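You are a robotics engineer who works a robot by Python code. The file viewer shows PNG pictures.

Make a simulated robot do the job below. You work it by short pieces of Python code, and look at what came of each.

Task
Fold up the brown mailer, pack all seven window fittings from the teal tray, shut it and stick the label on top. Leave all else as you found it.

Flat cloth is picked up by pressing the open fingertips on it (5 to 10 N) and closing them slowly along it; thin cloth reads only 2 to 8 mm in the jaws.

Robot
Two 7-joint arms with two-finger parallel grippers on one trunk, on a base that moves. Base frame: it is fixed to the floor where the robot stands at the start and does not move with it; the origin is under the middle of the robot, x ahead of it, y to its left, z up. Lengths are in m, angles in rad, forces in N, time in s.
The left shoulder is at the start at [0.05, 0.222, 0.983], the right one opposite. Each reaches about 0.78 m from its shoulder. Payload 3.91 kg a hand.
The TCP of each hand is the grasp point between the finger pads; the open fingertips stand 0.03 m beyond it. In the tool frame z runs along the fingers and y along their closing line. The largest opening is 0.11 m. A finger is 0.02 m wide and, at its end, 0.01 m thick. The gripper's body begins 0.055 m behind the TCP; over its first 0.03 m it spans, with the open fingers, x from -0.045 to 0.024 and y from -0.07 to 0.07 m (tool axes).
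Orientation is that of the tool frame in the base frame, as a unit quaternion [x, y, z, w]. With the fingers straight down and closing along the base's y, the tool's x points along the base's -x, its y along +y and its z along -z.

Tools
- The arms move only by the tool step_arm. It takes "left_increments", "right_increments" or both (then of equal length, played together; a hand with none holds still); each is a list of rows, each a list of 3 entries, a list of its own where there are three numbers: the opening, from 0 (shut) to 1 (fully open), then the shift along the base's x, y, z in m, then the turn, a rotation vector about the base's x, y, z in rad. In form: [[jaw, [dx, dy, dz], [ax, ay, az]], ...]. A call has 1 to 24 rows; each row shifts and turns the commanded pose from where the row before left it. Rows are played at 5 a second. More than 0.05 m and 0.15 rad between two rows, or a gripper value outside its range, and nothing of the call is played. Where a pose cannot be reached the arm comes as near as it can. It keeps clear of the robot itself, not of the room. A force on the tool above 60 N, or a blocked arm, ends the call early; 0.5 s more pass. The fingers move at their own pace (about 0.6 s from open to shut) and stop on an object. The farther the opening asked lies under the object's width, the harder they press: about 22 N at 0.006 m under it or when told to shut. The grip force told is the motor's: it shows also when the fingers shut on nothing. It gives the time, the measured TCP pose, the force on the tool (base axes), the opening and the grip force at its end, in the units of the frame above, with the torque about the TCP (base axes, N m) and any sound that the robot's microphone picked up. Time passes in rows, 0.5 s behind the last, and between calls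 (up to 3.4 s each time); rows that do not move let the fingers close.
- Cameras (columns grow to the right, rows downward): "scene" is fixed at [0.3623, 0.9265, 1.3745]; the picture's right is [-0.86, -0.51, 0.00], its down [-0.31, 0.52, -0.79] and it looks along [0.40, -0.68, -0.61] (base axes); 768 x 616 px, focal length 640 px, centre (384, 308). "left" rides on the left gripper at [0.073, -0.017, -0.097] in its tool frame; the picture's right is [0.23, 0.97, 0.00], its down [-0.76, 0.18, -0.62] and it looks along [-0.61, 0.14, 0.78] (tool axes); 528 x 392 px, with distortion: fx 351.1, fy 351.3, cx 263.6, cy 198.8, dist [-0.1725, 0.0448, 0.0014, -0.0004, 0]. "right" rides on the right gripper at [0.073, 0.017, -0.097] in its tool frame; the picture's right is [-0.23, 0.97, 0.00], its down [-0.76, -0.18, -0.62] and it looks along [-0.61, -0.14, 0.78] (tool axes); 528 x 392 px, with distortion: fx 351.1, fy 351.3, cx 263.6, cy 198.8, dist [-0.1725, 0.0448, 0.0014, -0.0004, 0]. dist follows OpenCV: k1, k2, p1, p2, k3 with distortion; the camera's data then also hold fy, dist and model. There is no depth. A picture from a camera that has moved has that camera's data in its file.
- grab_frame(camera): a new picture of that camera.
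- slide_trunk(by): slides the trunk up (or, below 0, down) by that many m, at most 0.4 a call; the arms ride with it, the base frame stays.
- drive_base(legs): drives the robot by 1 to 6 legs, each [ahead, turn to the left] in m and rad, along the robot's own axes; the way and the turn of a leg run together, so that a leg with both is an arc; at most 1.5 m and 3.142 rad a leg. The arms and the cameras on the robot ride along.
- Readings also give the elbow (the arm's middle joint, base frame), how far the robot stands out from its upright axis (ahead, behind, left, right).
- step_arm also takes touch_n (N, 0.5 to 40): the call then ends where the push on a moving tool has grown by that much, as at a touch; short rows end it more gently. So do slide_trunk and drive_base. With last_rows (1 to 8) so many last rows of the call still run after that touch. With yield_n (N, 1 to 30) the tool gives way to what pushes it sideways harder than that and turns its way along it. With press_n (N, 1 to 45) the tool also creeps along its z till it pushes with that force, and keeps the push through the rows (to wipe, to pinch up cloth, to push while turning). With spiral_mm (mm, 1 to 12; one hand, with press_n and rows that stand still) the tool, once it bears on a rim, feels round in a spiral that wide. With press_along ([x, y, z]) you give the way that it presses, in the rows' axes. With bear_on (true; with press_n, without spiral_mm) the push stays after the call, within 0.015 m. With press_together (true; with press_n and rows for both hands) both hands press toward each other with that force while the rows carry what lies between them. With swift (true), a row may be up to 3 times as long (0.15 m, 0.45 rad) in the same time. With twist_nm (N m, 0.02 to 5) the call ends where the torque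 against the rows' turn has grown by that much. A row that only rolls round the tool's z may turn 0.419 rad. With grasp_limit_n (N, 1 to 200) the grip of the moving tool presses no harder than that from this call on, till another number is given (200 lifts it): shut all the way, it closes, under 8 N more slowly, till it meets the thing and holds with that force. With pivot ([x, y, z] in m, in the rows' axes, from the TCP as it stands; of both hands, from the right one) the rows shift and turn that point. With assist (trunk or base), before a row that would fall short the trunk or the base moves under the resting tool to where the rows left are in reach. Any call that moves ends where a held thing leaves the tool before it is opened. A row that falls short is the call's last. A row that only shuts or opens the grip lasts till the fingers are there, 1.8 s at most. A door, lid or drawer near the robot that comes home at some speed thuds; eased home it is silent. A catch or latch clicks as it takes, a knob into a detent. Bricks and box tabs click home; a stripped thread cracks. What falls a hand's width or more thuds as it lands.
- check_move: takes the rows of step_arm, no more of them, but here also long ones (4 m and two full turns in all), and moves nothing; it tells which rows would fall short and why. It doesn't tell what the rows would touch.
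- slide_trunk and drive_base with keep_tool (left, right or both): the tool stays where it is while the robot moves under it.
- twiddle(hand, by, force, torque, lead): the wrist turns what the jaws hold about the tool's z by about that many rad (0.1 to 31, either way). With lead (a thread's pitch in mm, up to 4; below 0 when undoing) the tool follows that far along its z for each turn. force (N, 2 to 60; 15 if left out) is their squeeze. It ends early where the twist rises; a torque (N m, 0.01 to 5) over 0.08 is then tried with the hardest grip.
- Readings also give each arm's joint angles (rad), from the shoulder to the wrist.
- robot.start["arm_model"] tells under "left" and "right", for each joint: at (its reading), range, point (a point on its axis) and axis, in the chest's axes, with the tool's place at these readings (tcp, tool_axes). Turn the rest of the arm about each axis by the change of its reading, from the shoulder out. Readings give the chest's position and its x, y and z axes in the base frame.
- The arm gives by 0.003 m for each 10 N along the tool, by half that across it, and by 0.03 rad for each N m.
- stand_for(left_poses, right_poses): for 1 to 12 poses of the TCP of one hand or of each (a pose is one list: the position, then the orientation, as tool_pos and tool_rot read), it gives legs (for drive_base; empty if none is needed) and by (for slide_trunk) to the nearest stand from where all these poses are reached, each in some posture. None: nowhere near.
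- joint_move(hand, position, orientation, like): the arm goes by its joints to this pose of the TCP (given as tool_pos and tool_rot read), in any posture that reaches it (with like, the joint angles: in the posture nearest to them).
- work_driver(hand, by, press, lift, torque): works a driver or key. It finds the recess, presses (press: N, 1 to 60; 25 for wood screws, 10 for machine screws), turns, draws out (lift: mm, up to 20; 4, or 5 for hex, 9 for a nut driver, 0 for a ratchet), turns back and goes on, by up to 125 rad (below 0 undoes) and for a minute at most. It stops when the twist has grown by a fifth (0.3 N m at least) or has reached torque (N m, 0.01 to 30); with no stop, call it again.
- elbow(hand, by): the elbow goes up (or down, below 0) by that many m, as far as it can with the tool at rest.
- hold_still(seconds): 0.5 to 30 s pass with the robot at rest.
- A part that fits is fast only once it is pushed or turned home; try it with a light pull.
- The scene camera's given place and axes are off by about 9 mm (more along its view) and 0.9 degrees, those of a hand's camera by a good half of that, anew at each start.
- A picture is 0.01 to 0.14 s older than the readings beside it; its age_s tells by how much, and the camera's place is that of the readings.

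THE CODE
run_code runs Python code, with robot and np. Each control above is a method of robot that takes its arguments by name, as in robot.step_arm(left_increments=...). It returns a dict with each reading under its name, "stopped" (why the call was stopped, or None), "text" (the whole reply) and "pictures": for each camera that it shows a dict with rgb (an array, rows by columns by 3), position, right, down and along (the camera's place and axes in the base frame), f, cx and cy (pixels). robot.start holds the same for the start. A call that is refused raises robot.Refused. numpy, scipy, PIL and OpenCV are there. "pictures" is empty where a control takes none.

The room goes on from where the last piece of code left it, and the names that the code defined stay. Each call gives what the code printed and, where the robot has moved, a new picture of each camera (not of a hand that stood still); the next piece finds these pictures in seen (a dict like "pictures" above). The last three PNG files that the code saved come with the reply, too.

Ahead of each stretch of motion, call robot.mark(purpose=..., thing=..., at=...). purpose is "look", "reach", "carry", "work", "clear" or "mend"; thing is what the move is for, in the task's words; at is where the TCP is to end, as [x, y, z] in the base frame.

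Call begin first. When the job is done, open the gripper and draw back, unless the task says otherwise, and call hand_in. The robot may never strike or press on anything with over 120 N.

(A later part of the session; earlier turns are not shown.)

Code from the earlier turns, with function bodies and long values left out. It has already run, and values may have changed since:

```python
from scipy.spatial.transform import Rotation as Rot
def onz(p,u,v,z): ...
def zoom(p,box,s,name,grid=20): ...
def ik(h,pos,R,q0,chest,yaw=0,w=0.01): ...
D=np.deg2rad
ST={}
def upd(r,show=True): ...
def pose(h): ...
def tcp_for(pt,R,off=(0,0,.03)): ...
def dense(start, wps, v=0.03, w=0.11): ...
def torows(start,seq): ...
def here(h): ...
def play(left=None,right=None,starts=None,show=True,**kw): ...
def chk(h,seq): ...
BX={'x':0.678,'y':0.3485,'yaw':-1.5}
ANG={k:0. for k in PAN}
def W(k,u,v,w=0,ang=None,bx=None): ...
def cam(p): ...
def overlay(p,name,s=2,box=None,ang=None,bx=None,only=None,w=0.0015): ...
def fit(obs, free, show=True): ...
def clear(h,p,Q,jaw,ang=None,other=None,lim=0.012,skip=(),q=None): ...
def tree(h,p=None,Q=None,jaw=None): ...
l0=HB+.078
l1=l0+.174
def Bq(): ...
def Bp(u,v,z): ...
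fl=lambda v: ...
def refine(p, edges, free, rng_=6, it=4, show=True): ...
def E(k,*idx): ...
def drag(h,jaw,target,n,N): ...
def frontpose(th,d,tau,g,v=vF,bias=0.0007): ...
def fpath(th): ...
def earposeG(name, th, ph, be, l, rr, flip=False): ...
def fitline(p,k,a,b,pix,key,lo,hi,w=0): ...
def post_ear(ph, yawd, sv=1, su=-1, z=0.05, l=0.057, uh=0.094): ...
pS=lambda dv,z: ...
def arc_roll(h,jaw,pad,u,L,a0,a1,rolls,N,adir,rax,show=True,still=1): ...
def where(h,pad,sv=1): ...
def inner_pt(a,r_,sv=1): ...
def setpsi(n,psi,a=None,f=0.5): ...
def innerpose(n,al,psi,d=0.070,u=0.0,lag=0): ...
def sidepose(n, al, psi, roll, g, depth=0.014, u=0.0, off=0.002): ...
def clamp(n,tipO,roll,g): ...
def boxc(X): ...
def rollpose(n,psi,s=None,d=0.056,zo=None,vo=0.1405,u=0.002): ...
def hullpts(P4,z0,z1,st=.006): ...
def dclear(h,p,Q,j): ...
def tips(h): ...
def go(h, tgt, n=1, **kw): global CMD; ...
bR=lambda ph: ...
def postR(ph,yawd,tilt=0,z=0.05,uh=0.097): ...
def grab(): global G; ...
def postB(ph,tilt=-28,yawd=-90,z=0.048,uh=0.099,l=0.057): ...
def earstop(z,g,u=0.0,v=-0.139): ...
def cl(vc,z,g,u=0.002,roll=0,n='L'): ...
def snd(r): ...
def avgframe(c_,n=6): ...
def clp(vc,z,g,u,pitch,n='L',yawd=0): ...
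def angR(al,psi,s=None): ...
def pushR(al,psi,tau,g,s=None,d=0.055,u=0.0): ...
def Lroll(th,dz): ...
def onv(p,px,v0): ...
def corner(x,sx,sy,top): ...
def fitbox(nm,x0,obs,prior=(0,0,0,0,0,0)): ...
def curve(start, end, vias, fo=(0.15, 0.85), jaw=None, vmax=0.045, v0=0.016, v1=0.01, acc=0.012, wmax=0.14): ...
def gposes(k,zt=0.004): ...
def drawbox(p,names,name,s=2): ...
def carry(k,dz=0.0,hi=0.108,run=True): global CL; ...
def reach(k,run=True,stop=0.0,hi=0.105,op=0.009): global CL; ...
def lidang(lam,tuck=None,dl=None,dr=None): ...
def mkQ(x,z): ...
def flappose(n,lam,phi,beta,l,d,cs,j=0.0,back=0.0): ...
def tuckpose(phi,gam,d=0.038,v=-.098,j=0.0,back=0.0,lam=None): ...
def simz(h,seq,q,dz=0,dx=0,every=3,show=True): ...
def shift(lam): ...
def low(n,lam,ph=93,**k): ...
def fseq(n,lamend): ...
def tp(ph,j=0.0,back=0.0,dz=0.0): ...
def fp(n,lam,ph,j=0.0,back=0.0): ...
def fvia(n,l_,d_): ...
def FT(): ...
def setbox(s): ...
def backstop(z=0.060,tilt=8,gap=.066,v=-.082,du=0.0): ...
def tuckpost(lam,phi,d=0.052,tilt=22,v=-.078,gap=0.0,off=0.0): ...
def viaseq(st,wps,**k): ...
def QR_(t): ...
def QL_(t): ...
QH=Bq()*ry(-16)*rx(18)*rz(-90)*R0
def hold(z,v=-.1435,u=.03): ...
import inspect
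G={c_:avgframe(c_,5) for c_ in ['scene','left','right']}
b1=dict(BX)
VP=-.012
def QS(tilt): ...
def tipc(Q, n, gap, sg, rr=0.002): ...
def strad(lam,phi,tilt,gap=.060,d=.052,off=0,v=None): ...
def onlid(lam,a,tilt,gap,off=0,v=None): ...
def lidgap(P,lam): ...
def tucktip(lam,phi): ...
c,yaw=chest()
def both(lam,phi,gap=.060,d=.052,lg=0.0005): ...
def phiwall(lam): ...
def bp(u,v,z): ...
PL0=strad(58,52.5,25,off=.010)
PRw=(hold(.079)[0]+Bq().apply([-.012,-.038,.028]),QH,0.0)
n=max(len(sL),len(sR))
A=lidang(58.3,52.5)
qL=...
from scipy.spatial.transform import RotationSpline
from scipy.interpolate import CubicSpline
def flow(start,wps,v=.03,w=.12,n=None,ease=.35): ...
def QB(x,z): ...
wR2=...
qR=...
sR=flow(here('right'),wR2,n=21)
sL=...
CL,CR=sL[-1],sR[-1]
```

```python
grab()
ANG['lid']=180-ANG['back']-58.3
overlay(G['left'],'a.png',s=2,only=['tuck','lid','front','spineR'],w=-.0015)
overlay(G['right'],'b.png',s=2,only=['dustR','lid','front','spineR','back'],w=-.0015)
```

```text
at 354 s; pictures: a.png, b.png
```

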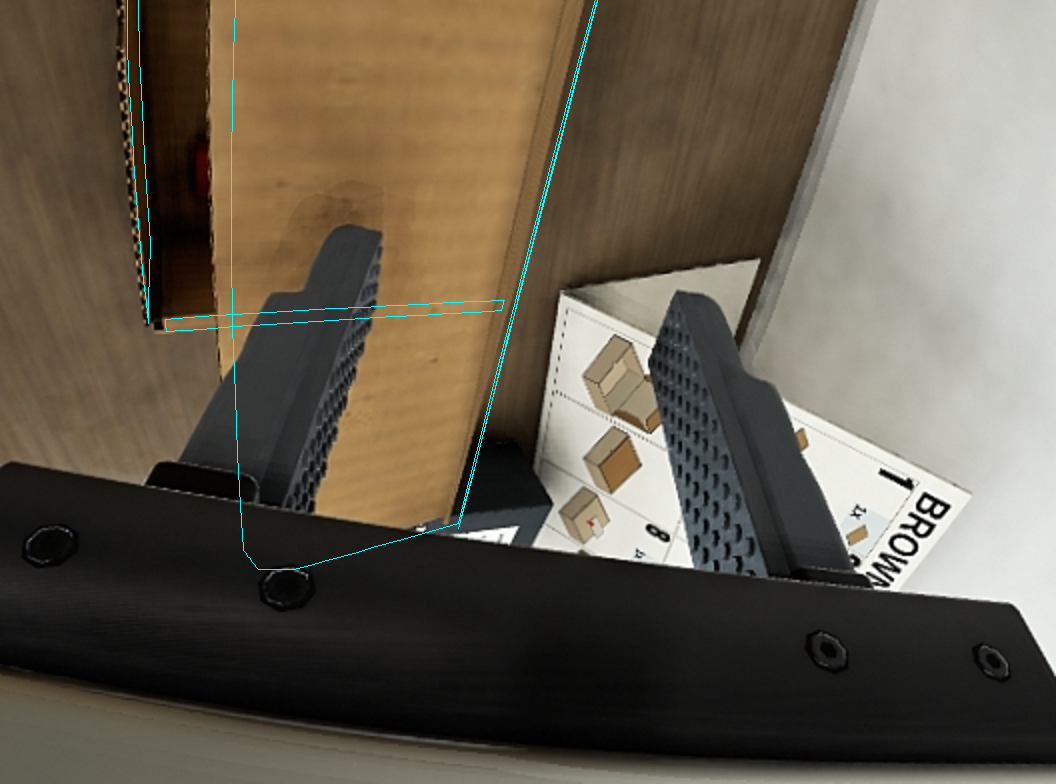

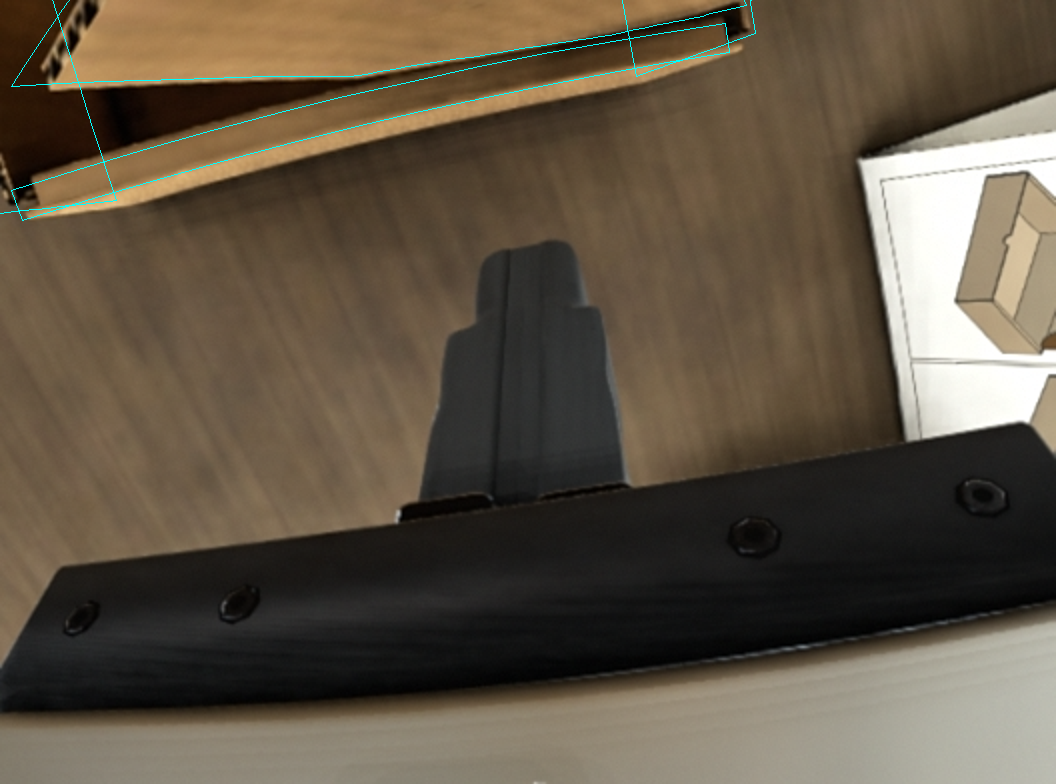

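```python
BX.update(x=0.7558,y=0.3325)
s1=dense(CL,[(*strad(58,52.5,25),2),(*strad(53,56,25),2),(*strad(48,61,25),2),(*strad(43,67,25),2),(*strad(40,72,25),2)])
PRh=hold(.087)
s2=[CR]*3+curve(CR,PRh,[PRh[0]+Bq().apply([-.003,-.008,.016])],vmax=.010,v0=.006,v1=.004)
print(len(s1),len(s2))
for i in range(max(len(s1),len(s2))):
    a=s1[min(i,len(s1)-1)];b=s2[min(i,len(s2)-1)];lam=np.interp(i,[1,3,5,7,9],[58,53,48,43,40]);ph=np.interp(i,[1,3,5,7,9],[52,56,61,67,72])
    print(i,[x for x in clear('right',*b,lidang(lam+2,ph),lim=.015,other=tree('left',*a)) if x[0]!='f'])
robot.mark(purpose='work',thing='mailer lid',at=s1[-1][0].tolist())
r=play(left=s1+[s1[-1]]*2,right=s2,starts={'left':CL,'right':CR})
CL,CR=s1[-1],s2[-1];FT()
grab();ANG.update(lidang(40,72))
overlay(G['scene'],'a.png',s=4,box=(215,145,485,435))
```

```text
10 8
0 ['cam/tuck 10']
1 ['cam/tuck 10']
2 []
3 []
4 []
5 []
6 []
7 []
8 []
9 []
stopped: None
  L [0.6861, 0.3301, 0.9886] F [-0.8, -0.7, 1.5] T [-0.03, 0.07, 0.01] gap 0.0603 g 0.2 q [ 2.17  0.16 -1.82  1.34  1.8  -1.35 -0.54]
  R [0.7576, 0.1783, 0.8923] F [0.1, 1.2, -0.4] T [-0.02, -0.05, -0.02] gap 0.0 g 17.4 q [ 1.96  0.59 -1.94  1.29 -1.17  1.11 -0.87]
  > left joints allow a turn about the tool's z of: [2.443, -3.665]
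  > right joints allow a turn about the tool's z of: [4.014, -2.094]
left [ 0.1 -1.2  2. ] [-0.04  0.07  0.01]
right [ 0.1  0.2 -0.1] [-0.01 -0.05 -0.02]
at 356 s; pictures: scene, right, left, a.png
```

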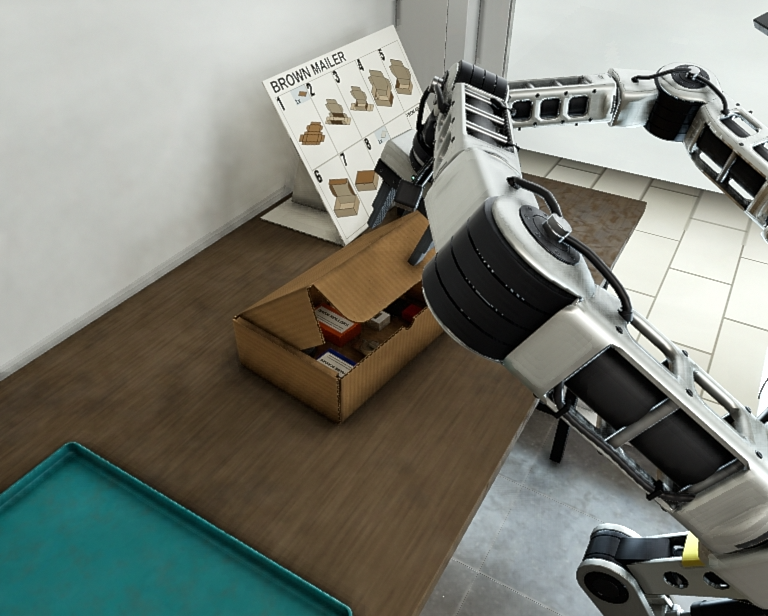

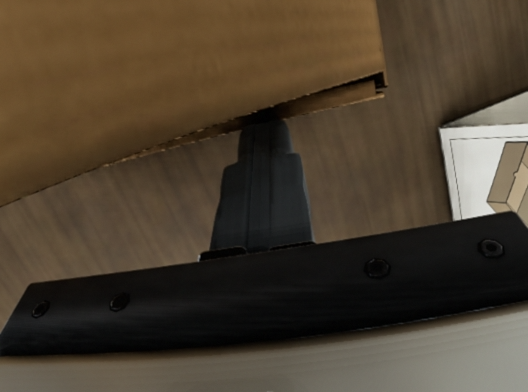

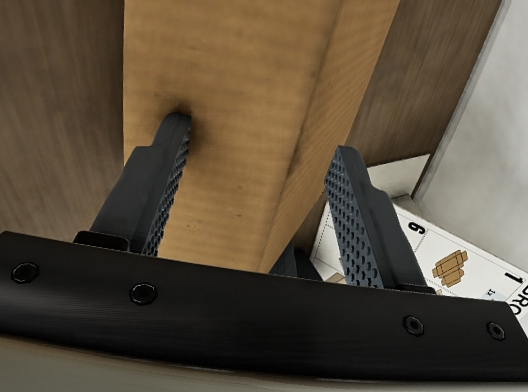

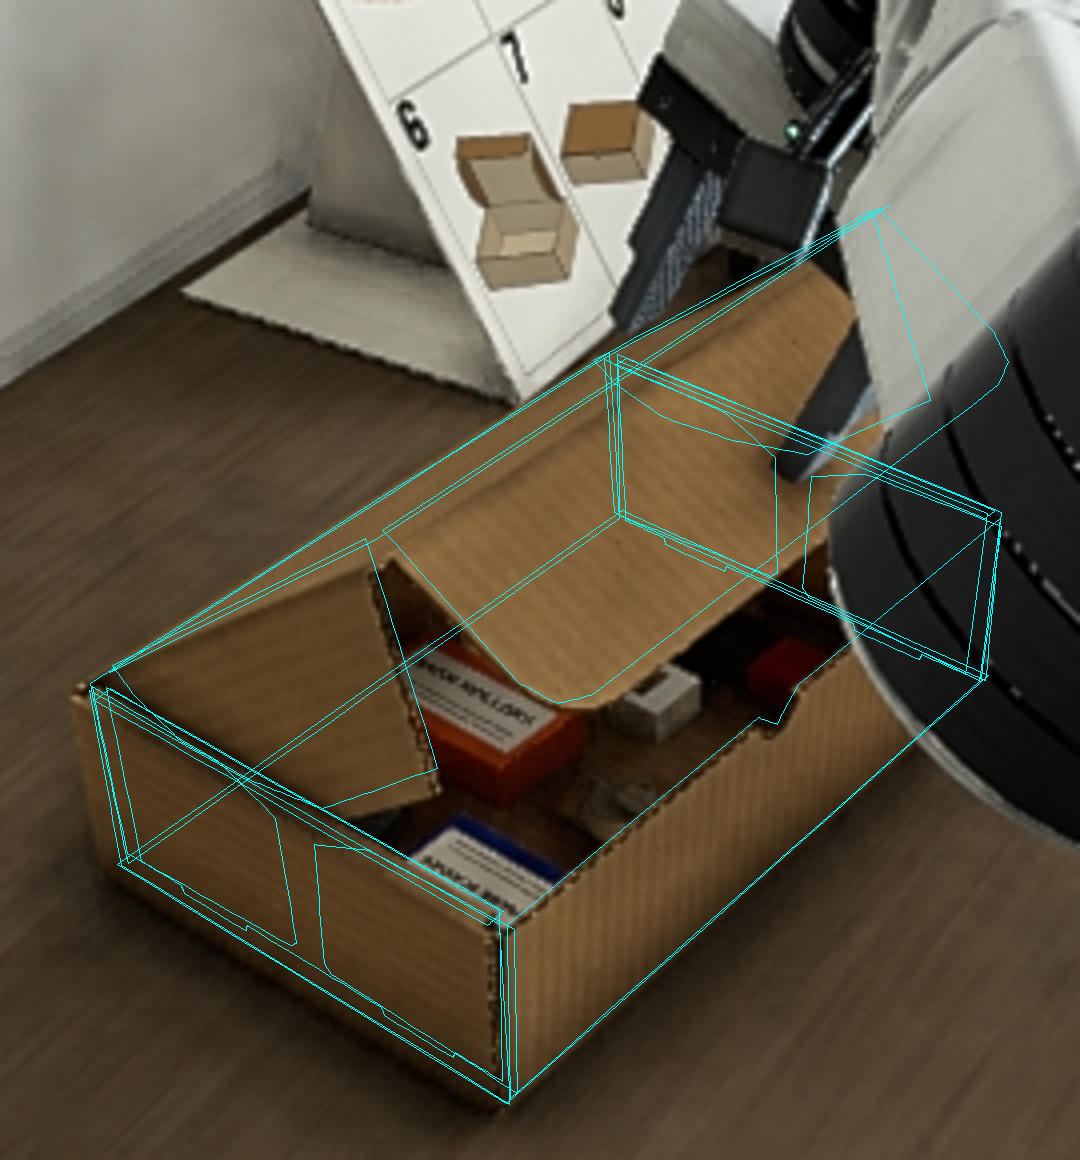

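```python
robot.mark(purpose='work',thing='mailer',at=hold(.079)[0].tolist())
r=robot.step_arm(right_increments=[[0,[0,0,0],[0,0,0]]]*7,press_n=16,press_along=[0,0,-1],bear_on=True);upd(r);FT()
p,Q=pose('right');print(boxc(p+Q.apply([0,0,.03])).round(4))
grab()
Lp=G['left'];ANG.update(lidang(39,68))
overlay(Lp,'a.png',s=2,only=['tuck','lid','front'],w=-.0015)
```

```text
stopped: None
  L [0.685, 0.3302, 0.989] F [0.5, -0.2, 0.3] T [0.01, 0.0, 0.02] gap 0.0602 g 0.0 q [ 2.17  0.16 -1.82  1.34  1.8  -1.35 -0.54]
  R [0.7573, 0.1774, 0.8869] F [-2.1, -3.6, 16.4] T [0.2, -0.01, 0.04] gap 0.0 g 17.4 q [ 1.94  0.6  -1.94  1.31 -1.19  1.07 -0.87]
  > right joints allow a turn about the tool's z of: [4.014, -2.094]
left [-0.3 -0.7  1.6] [0.01 0.   0.02]
right [-0.6 -1.6 10.4] [0.2  0.02 0.04]
[ 0.0308 -0.1438  0.0797]
at 358 s; pictures: scene, right, a.png
```

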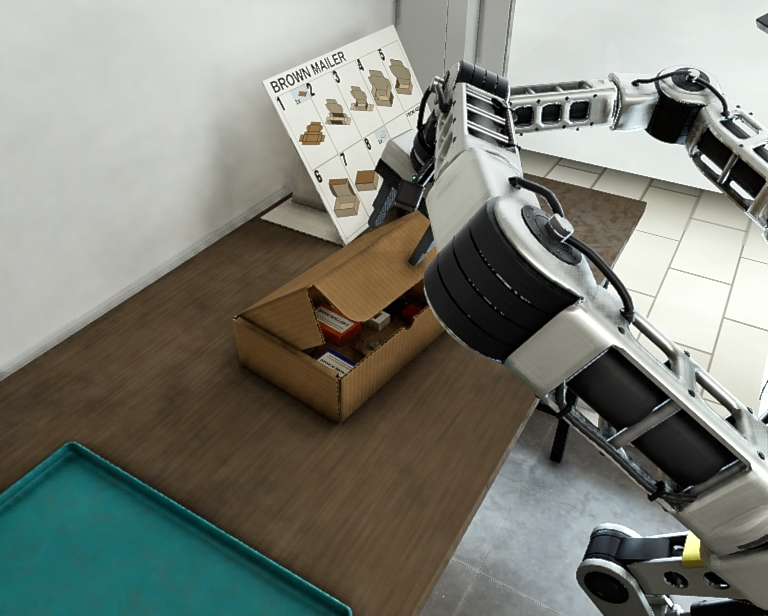

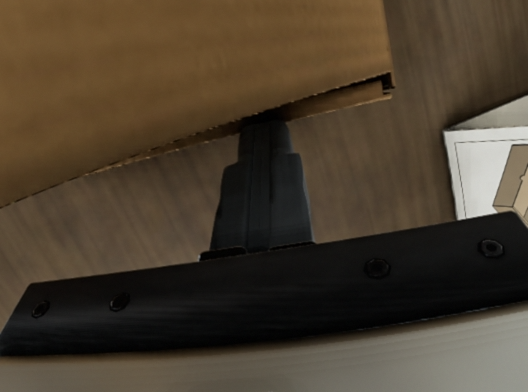

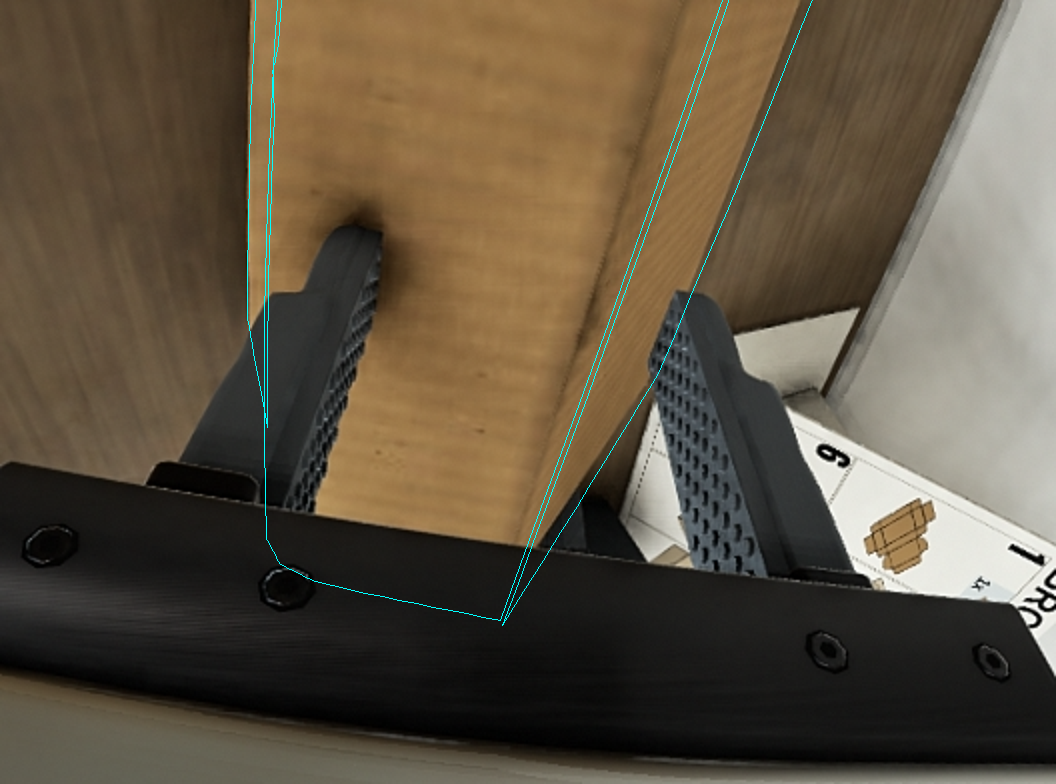

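```python
S=avgframe('scene',5);Lp=avgframe('left',3)
zoom(S,(295,270,395,370),9,'a.png',10)
zoom(S,(225,290,285,380),9,'b.png',10)
```

```text
at 358 s; pictures: a.png, b.png
```

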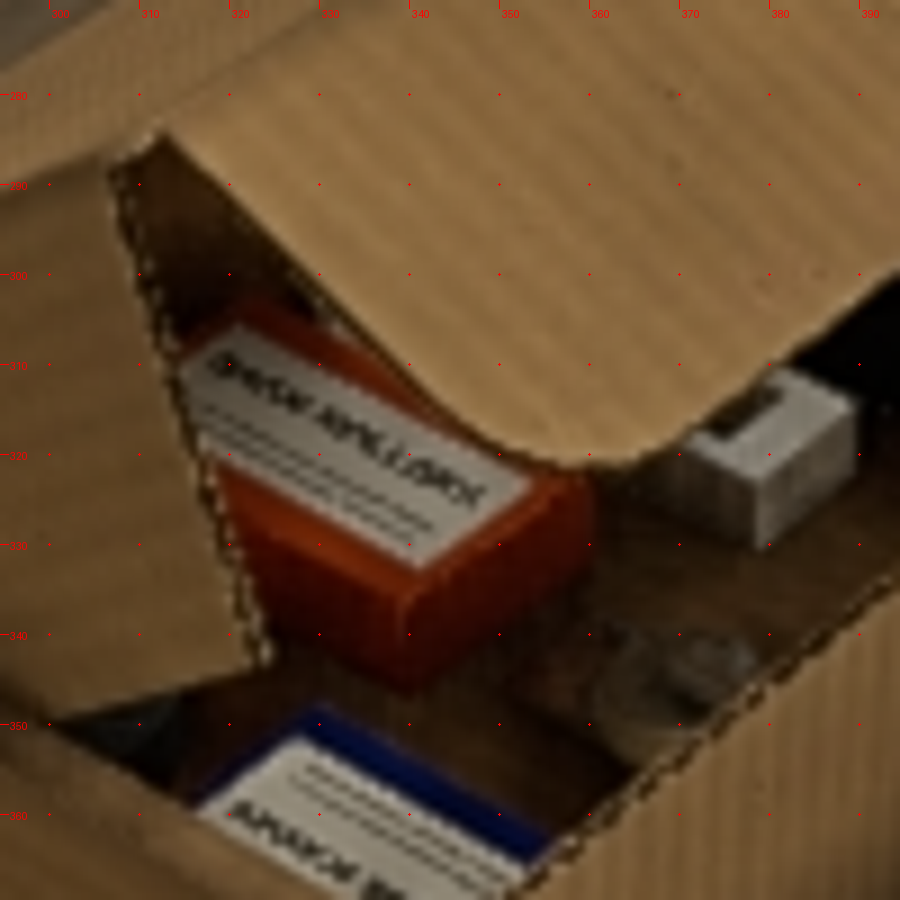

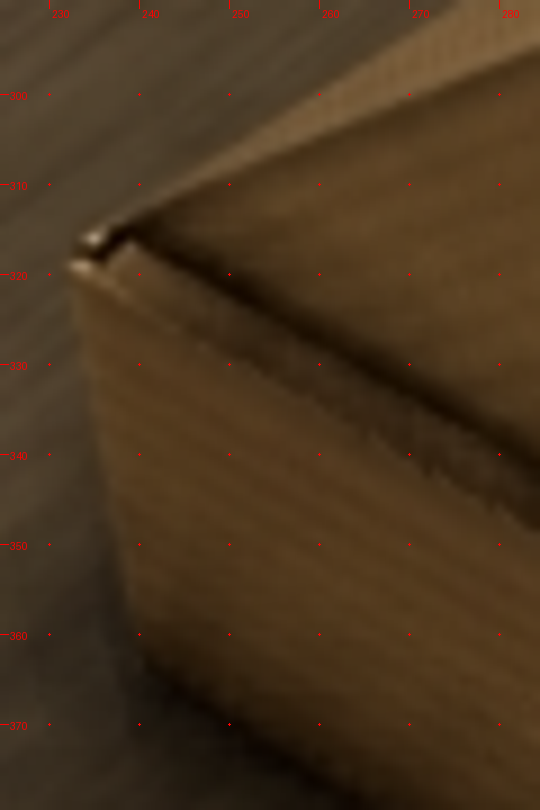

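```python
def uzray(p,px):
    p=cam(p);X=onz(p,px,0.80) if False else None
    return X
def rays(p,pxs):
    pc=cam(p);o=boxc(pc['position'])[[0,2]];out=[]
    for px in pxs:
        X=np.ravel(onz(pc,*px,0.8)) if len(inspect.signature(onz).parameters)>3 else np.ravel(onz(pc,px,0.8))
        d=boxc(X)[[0,2]]-o;out.append(np.degrees(np.arctan2(d[0],-d[1])))
    return o,np.round(out,2)
for nm,pxs in dict(tip=[(124,5),(124,150)],crease=[(340,1),(295,160),(262,264)],hinge=[(399,0),(350,137)]).items(): print(nm,rays(Lp,pxs))
p,Q=pose('left');print('tips',[boxc(p+Q.apply([0,y,.03]))[[0,2]].round(4) for y in(-.04,-.035,-.03,.03,.04)])
bb=dict(BX);BX.update(b1)
fit([(S,'lid',(l1,.126,0),(310.5,285.3)),(S,'tuck',(l1+.002,.122,-.0015),(313,283.5)),(S,'dustL',(.3115,.195,0),(323.5,343)),(S,'tuck',(.3995,.122,-.0015),(346,316.5)),(S,'tuck',(.4145,.106,-.0015),(365,320))],['lid','tuck','dustL']);print(180-ANG['back']-ANG['lid'])
BX.update(bb)
for k,uv in (('tuck',(l1+.073,0,-.0015)),('lid',(l1,0,-.0015)),('lid',(l0,0,-.0015))):
    X=boxc(W(k,*uv))[[0,2]];o=rays(Lp,[(124,5)])[0];d=X-o;print(k,X.round(4),np.degrees(np.arctan2(d[0],-d[1])).round(2))
```

```text
tip (array([-0.1273,  0.2882]), array([6.78, 7.34]))
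crease (array([-0.1273,  0.2882]), array([37.99, 39.15, 39.76]))
hinge (array([-0.1273,  0.2882]), array([45.99, 46.9 ]))
tips [array([-0.0934,  0.1649]), array([-0.0888,  0.167 ]), array([-0.0843,  0.1691]), array([-0.0299,  0.1945]), array([-0.0209,  0.1988])]
{'lid': np.float64(54.1523), 'tuck': np.float64(66.9388), 'dustL': np.float64(85.9422)} res [-1.1 -1.8  0.5 -1.1 -0.4 -0.7  1.8  1.6  1.4  0.6]
38.44772963147565
tuck [-0.1081  0.1541] 8.14
lid [-0.0423  0.1888] 40.53
lid [0.094  0.0806] 46.82
at 358 s; pictures: none, as the robot has not moved
```

```python
s1=dense(CL,[(*strad(37,79,25),3),(*strad(34.5,88,both(34.5,88)),3),(*strad(32,95,both(32,95)),3),(*strad(29.5,99,both(29.5,99)),3),(*strad(27.5,100,both(27.5,100)),2)])
robot.mark(purpose='work',thing='mailer tuck',at=s1[-1][0].tolist())
r=play(left=s1+[s1[-1]]*2,starts={'left':CL})
CL=s1[-1];FT()
grab();ANG.update(lidang(27.5,100))
overlay(G['left'],'a.png',s=2,only=['tuck','lid','front'],w=-.0015)
overlay(G['scene'],'b.png',s=5,box=(225,245,425,435),bx=b1)
```

```text
stopped: None
  L [0.6838, 0.3306, 0.9351] F [-4.7, 1.1, 2.5] T [0.08, 0.18, 0.02] gap 0.0609 g 1.3 q [ 2.14  0.2  -1.92  1.57  1.59 -1.16 -0.32]
  R [0.7574, 0.1776, 0.8868] F [-0.4, -1.2, 15.2] T [0.21, -0.06, 0.01] gap 0.0 g 17.6 q [ 1.94  0.6  -1.94  1.31 -1.19  1.07 -0.87]
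  > left joints allow a turn about the tool's z of: [2.618, -3.316]
left [-4.2  1.   2.2] [0.05 0.19 0.02]
right [-0.6 -1.8 15.6] [ 0.22 -0.03  0.01]
at 361 s; pictures: scene, left, a.png, b.png
```

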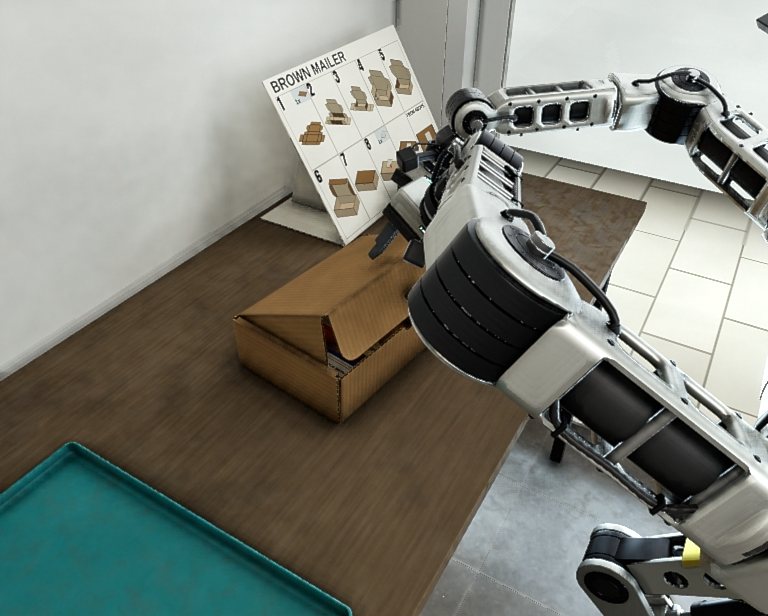

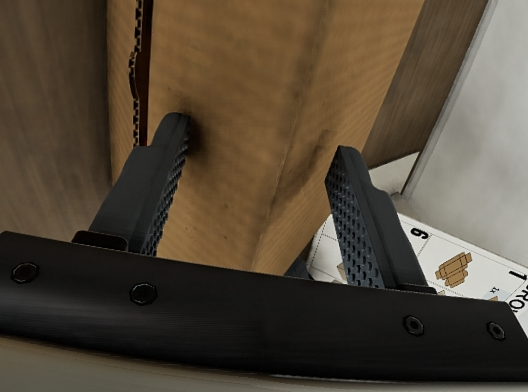

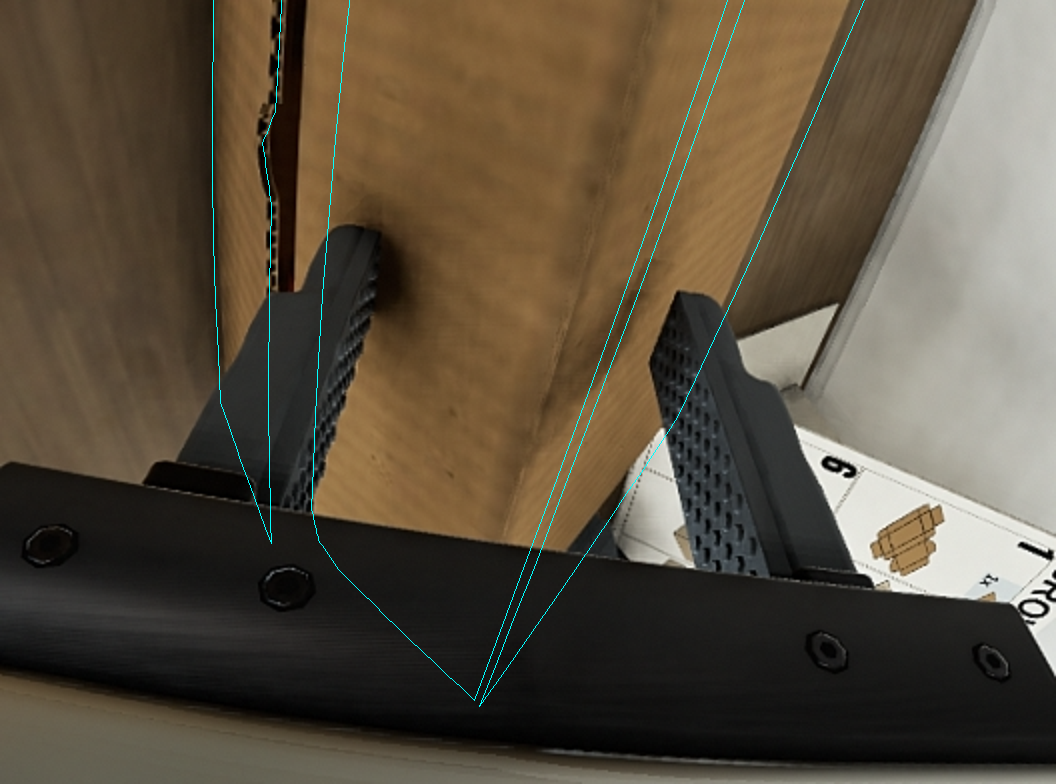

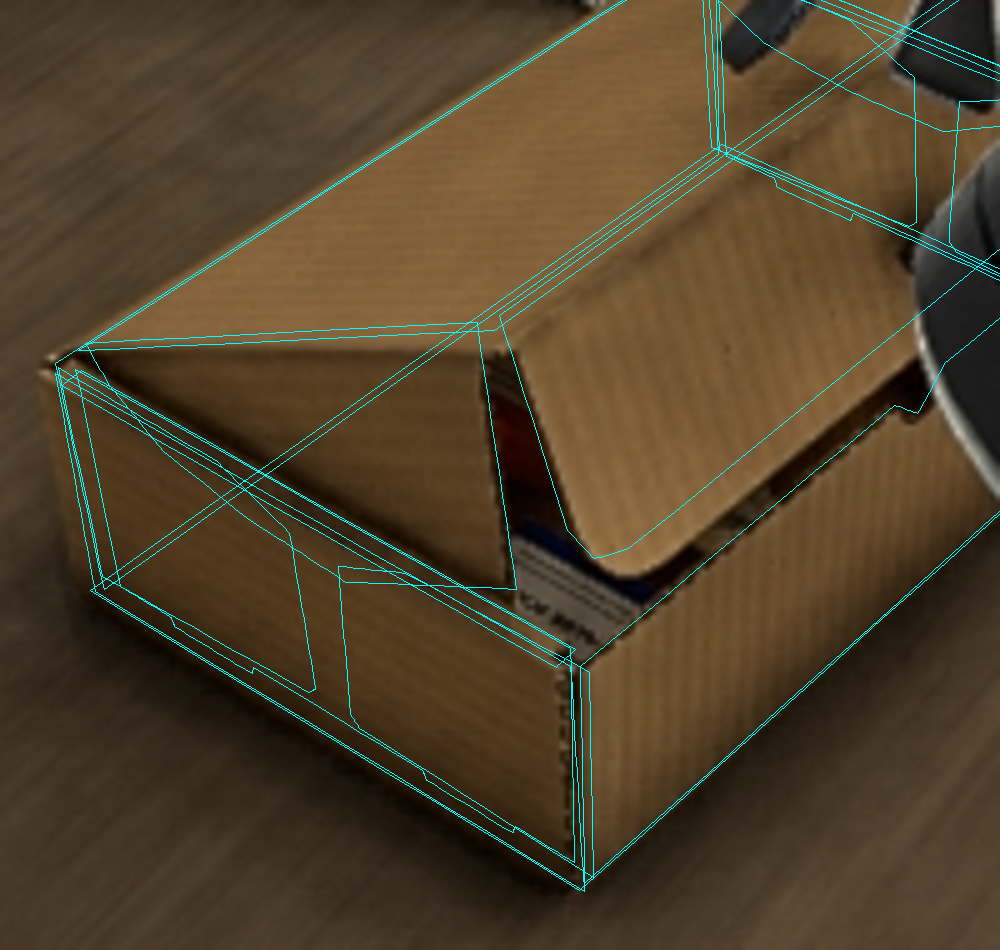

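```python
S=avgframe('scene',6);Lp=avgframe('left',3)
zoom(S,(320,305,420,385),10,'a.png',10)
zoom(Lp,(110,0,200,160),6,'b.png',10)
```

```text
at 361 s; pictures: a.png, b.png
```

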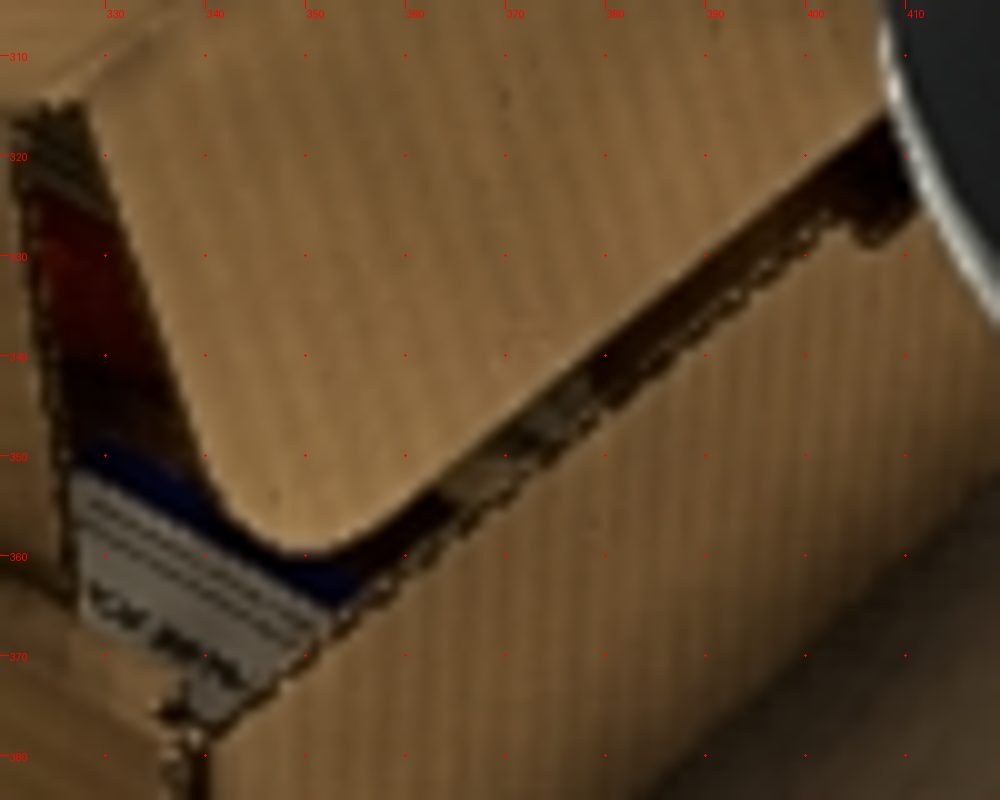

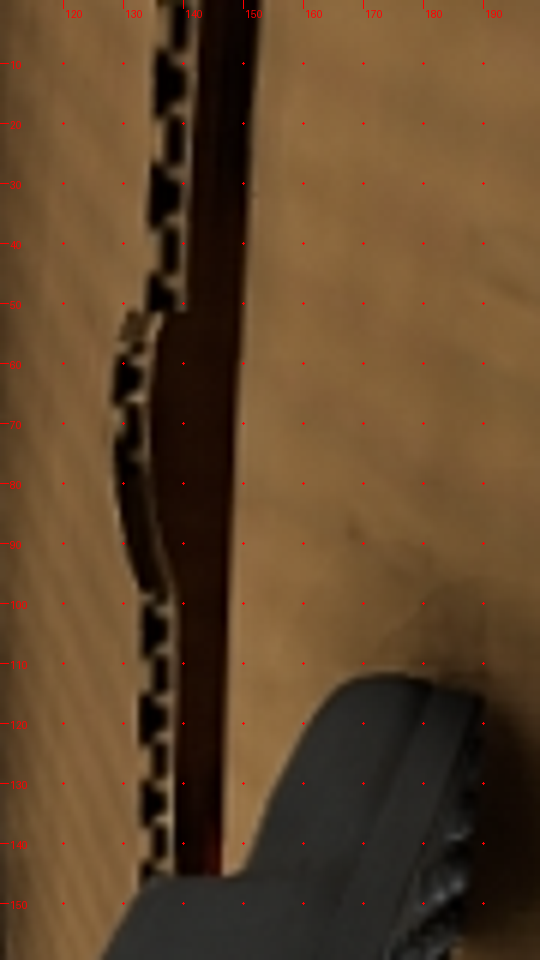

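```python
def rel(pics):
    A=[];b=[]
    for p,rim,tip in pics:
        o,ar=rays(p,rim);_,at=rays(p,tip);dist=np.linalg.norm(np.array([-.0915,.079])-o);a=D(ar.mean())
        print(o,ar,at,round(dist,3),'rim u at z .079',(o[0]+np.tan(D(ar))*(o[1]-.079)).round(4))
        A.append([np.cos(a),np.sin(a)]);b.append(D(at.mean()-ar.mean())*dist)
    print(np.round(b,4),np.linalg.solve(A,b).round(4))
rel([(Lp,[(142.3,10),(140.5,45),(138.8,110),(138.6,140)],[(152.3,10),(150,45),(147.3,110),(146.3,140)]),(S,[(360,361.2),(380,344),(400,327)],[(360,354.5),(380,338.2),(400,322)])])
p,Q=pose('left');print('tips',[boxc(p+Q.apply([0,y,.03]))[[0,2]].round(4) for y in(-.04,-.035,-.03,.03,.04)])
bb=dict(BX);BX.update(b1)
fit([(S,'lid',(l1,.126,0),(325.5,315.5)),(S,'tuck',(l1+.002,.122,-.0015),(328,315.5)),(S,'tuck',(.3995,.122,-.0015),(340,351.5)),(S,'tuck',(.4145,.106,-.0015),(356,358))],['lid','tuck']);print(180-ANG['back']-ANG['lid'])
BX.update(bb)
print(boxc(W('tuck',l1+.073,0,-.0015)),boxc(W('lid',l1,0,-.0015)))
print(rays(Lp,[(328,0),(279,160),(253,265)]))
```

```text
[-0.1385  0.2264] [17.11 17.16 17.37 17.49] [18.56 18.61 18.81 18.87] 0.155 rim u at z .079 [-0.0931 -0.093  -0.0924 -0.092 ]
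[-0.4705  0.5995] [35.96 36.02 36.07] [36.52 36.52 36.52] 0.644 rim u at z .079 [-0.0929 -0.092  -0.0913]
[0.0039 0.0057] [0.0018 0.0071]
tips [array([-0.0884,  0.1082]), array([-0.0842,  0.1109]), array([-0.08  ,  0.1136]), array([-0.0296,  0.1461]), array([-0.0212,  0.1515])]
{'lid': np.float64(66.9038), 'tuck': np.float64(98.0694)} res [-0.8 -1.8  0.5 -1.9  1.7  3.6 -2.1  0.6]
25.696151300440903
[-0.0873  0.      0.0857] [-0.0631  0.      0.1562]
(array([-0.1385,  0.2264]), array([43.94, 43.92, 45.35]))
at 361 s; pictures: none, as the robot has not moved
```

```python
def padtip(u,z,tilt,gap=.060,sg=-1):
    Q=QS(tilt);return tcp_for(Bp(u,VP,z),Q,(0,sg*gap/2,.03)),Q,gap/.11
c0=boxc(CL[0]+CL[1].apply([0,-.03,.03]));t0=both(27.5,100);print(c0,t0)
s1=dense(CL,[(*padtip(c0[0]+.0035,c0[2]-.003,t0),2),(*padtip(c0[0]+.003,c0[2]-.011,t0),2),(*padtip(c0[0]+.0005,c0[2]-.018,t0),2),(*padtip(c0[0]-.002,c0[2]-.0215,t0),1)])
robot.mark(purpose='work',thing='mailer tuck',at=s1[-1][0].tolist())
r=play(left=s1+[s1[-1]]*2,starts={'left':CL})
CL=s1[-1];FT()
p,Q=pose('left');print('tips',[boxc(p+Q.apply([0,y,.03]))[[0,2]].round(4) for y in(-.04,-.03,.03,.04)])
grab();ANG.update(lidang(18.5,100))
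zoom(G['scene'],(225,245,425,435),5,'b.png',0)
```

```text
[-0.0775 -0.012   0.1106] 33.158722392491484
stopped: None
  L [0.6827, 0.3301, 0.9132] F [-3.2, -0.1, 3.8] T [-0.04, 0.0, 0.06] gap 0.0605 g 2.1 q [ 2.11  0.2  -1.94  1.61  1.53 -1.13 -0.26]
  R [0.7574, 0.1776, 0.8868] F [-0.3, -1.0, 14.7] T [0.19, -0.03, 0.0] gap 0.0 g 17.3 q [ 1.94  0.6  -1.94  1.31 -1.19  1.07 -0.87]
  > left joints allow a turn about the tool's z of: [2.618, -3.316]
left [-2.8 -0.5  2.9] [-0.04 -0.01  0.06]
right [-0.6 -1.8 14.7] [ 0.19 -0.    0.  ]
tips [array([-0.0891,  0.0862]), array([-0.0807,  0.0917]), array([-0.0306,  0.1246]), array([-0.0222,  0.1301])]
at 363 s; pictures: scene, left, b.png
```

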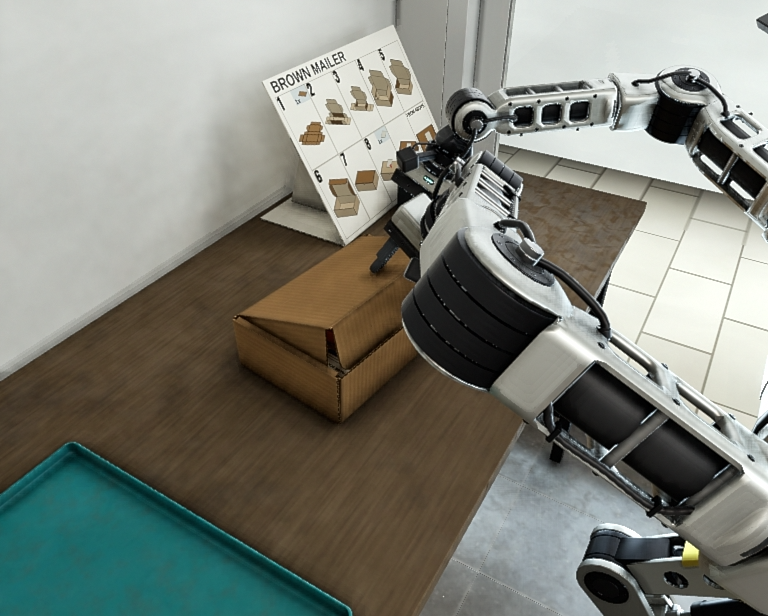

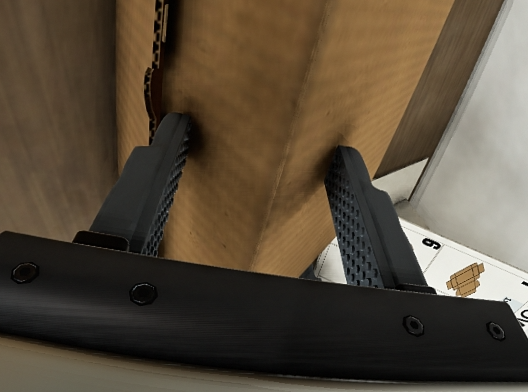

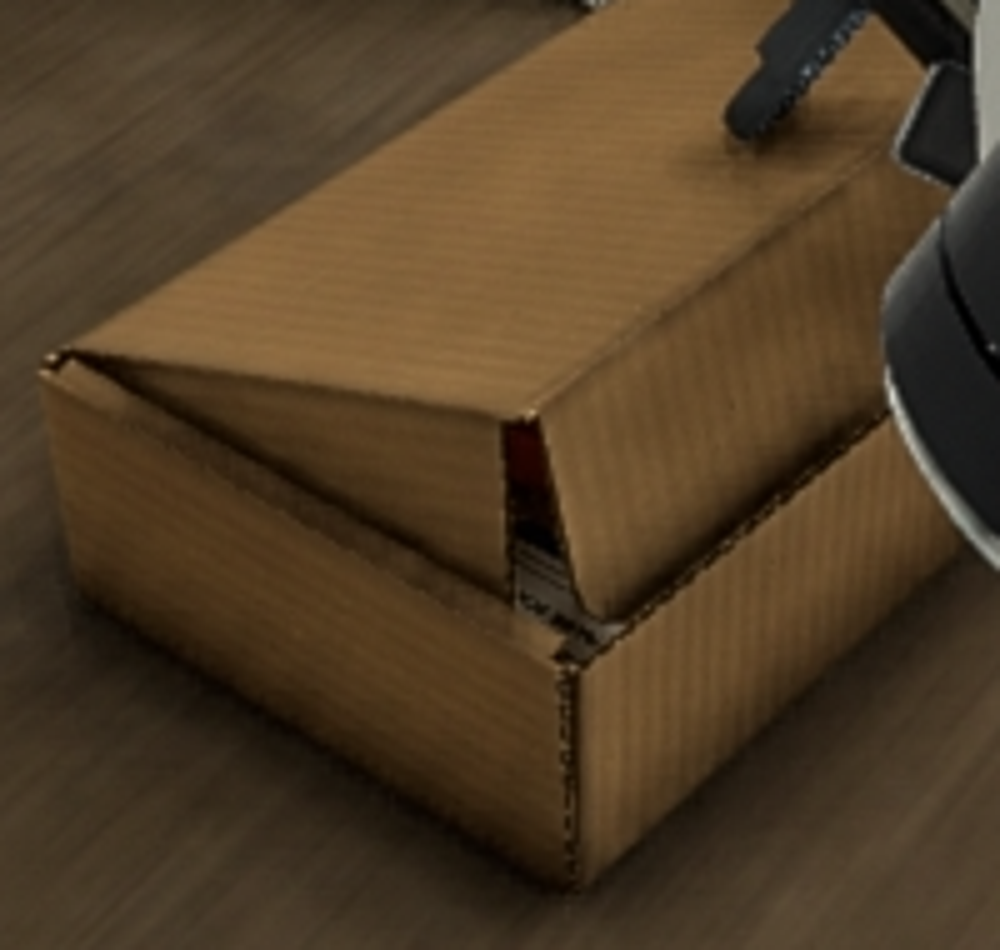

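```python
c1=boxc(CL[0]+CL[1].apply([0,.03,.03]));Rr=np.hypot(.093-c1[0],c1[2]-.081);a0=np.degrees(np.arctan2(c1[2]-.081,.093-c1[0]));print(c1,Rr,a0)
def arc(a,t,g): return padtip(.093-Rr*np.cos(D(a)),.081+Rr*np.sin(D(a)),t,g,sg=1)
wps=[(*arc(a0-1,26,.064),2),(*arc(14.5,19,.070),2),(*arc(9,13,.073),2),(*arc(4,10,.073),2),(*arc(1,10,.073),2)]
s1=dense(CL,wps)
for P in s1: print([boxc(P[0]+P[1].apply([0,y,.03]))[[0,2]].round(4) for y in(-P[2]*.055-.01,-P[2]*.055,P[2]*.055)])
robot.mark(purpose='work',thing='mailer lid',at=s1[-1][0].tolist())
r=play(left=s1+[s1[-1]]*2,starts={'left':CL},touch_n=10)
CL=s1[-1];FT()
p,Q=pose('left');print('tips',[boxc(p+Q.apply([0,y,.03]))[[0,2]].round(4) for y in(-.0365,.0365)])
grab();zoom(G['scene'],(225,245,425,435),5,'b.png',0)
```

```text
[-0.0293 -0.012   0.122 ] 0.12895654681910862 18.5196120202713
[array([-0.0922,  0.0854]), array([-0.0835,  0.0903]), array([-0.0296,  0.1209])]
[array([-0.0965,  0.0874]), array([-0.0875,  0.0918]), array([-0.03  ,  0.1198])]
[array([-0.102 ,  0.0871]), array([-0.0928,  0.091 ]), array([-0.0309,  0.1166])]
[array([-0.1075,  0.0872]), array([-0.098 ,  0.0905]), array([-0.0318,  0.1133])]
[array([-0.1114,  0.0848]), array([-0.1018,  0.0875]), array([-0.0331,  0.1072])]
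[array([-0.1152,  0.0825]), array([-0.1055,  0.0848]), array([-0.0344,  0.1012])]
[array([-0.1163,  0.079 ]), array([-0.1065,  0.081 ]), array([-0.035 ,  0.0956])]
[array([-0.1174,  0.0756]), array([-0.1075,  0.0773]), array([-0.0356,  0.09  ])]
[array([-0.1175,  0.0722]), array([-0.1077,  0.0739]), array([-0.0358,  0.0866])]
[array([-0.1177,  0.0688]), array([-0.1078,  0.0706]), array([-0.0359,  0.0833])]
stopped: None
  L [0.6763, 0.3321, 0.8893] F [0.2, 0.0, 3.0] T [-0.02, -0.16, 0.05] gap 0.0732 g 0.6 q [ 1.98  0.12 -1.86  1.28  1.88 -1.37 -0.6 ]
  R [0.7575, 0.1777, 0.8868] F [-1.3, -1.4, 15.5] T [0.22, -0.05, 0.02] gap 0.0 g 17.0 q [ 1.94  0.6  -1.94  1.31 -1.19  1.07 -0.87]
  > left joints allow a turn about the tool's z of: [2.443, -3.84]
left [0.1 0.3 2.8] [ 0.   -0.16  0.05]
right [-0.8 -0.9 15.3] [ 0.22 -0.02  0.02]
tips [array([-0.109 ,  0.0731]), array([-0.0373,  0.0866])]
at 366 s; pictures: scene, left, b.png
```

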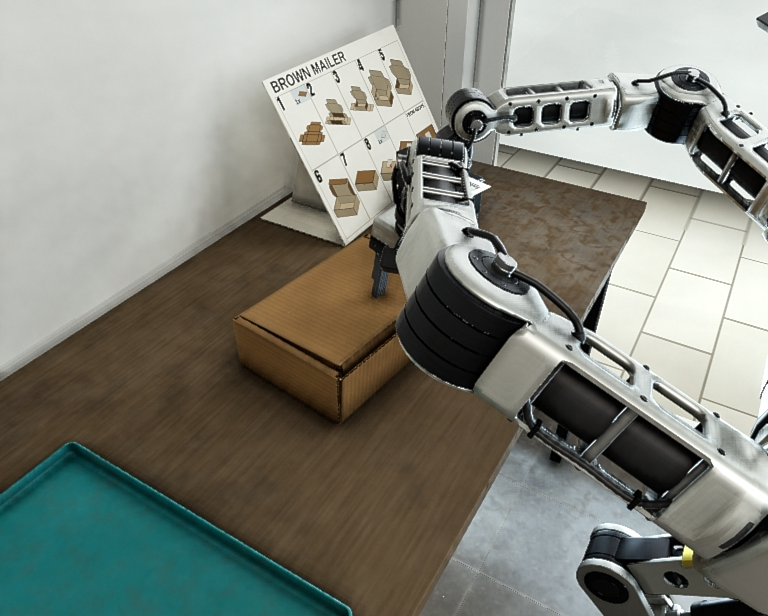

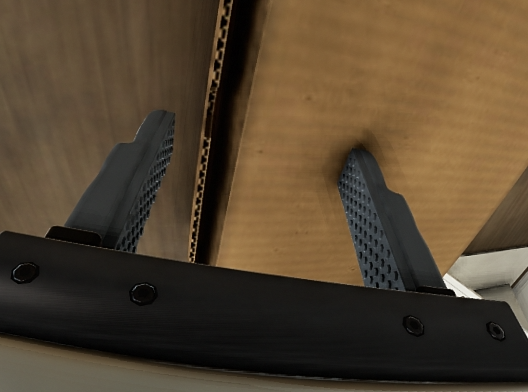

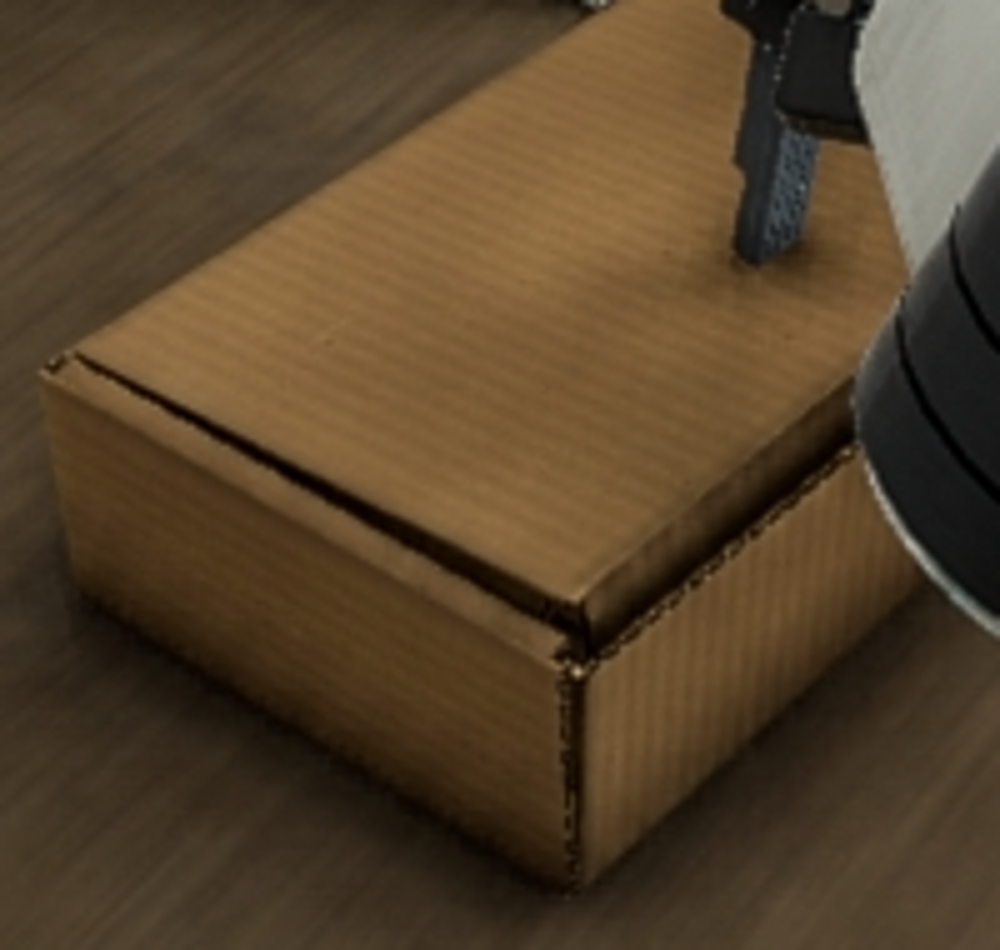

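```python
s1=dense(CL,[(CL[0]+[0,0,-.011],CL[1],CL[2],6)])
robot.mark(purpose='work',thing='mailer lid',at=s1[-1][0].tolist())
r=play(left=s1+[s1[-1]]*2,starts={'left':CL},touch_n=8)
FT()
p,Q=pose('left');print('tips',[boxc(p+Q.apply([0,y,.03]))[[0,2]].round(4) for y in(-.0365,.0365)])
grab();zoom(G['scene'],(225,245,425,435),5,'b.png',0)
```

```text
stopped: None
  L [0.6781, 0.3306, 0.8794] F [-1.0, 0.4, 5.0] T [0.03, -0.14, 0.04] gap 0.073 g 0.0 q [ 1.96  0.12 -1.87  1.28  1.86 -1.35 -0.59]
  R [0.7575, 0.1779, 0.8868] F [-1.7, -1.7, 15.0] T [0.26, -0.03, 0.01] gap 0.0 g 17.4 q [ 1.94  0.6  -1.94  1.31 -1.19  1.07 -0.87]
  > left joints allow a turn about the tool's z of: [2.443, -3.84]
left [-1.8  0.8  4.6] [ 0.05 -0.13  0.04]
right [-0.7 -1.1 15.3] [0.26 0.01 0.01]
tips [array([-0.1071,  0.0632]), array([-0.0353,  0.0766])]
at 368 s; pictures: scene, left, b.png
```

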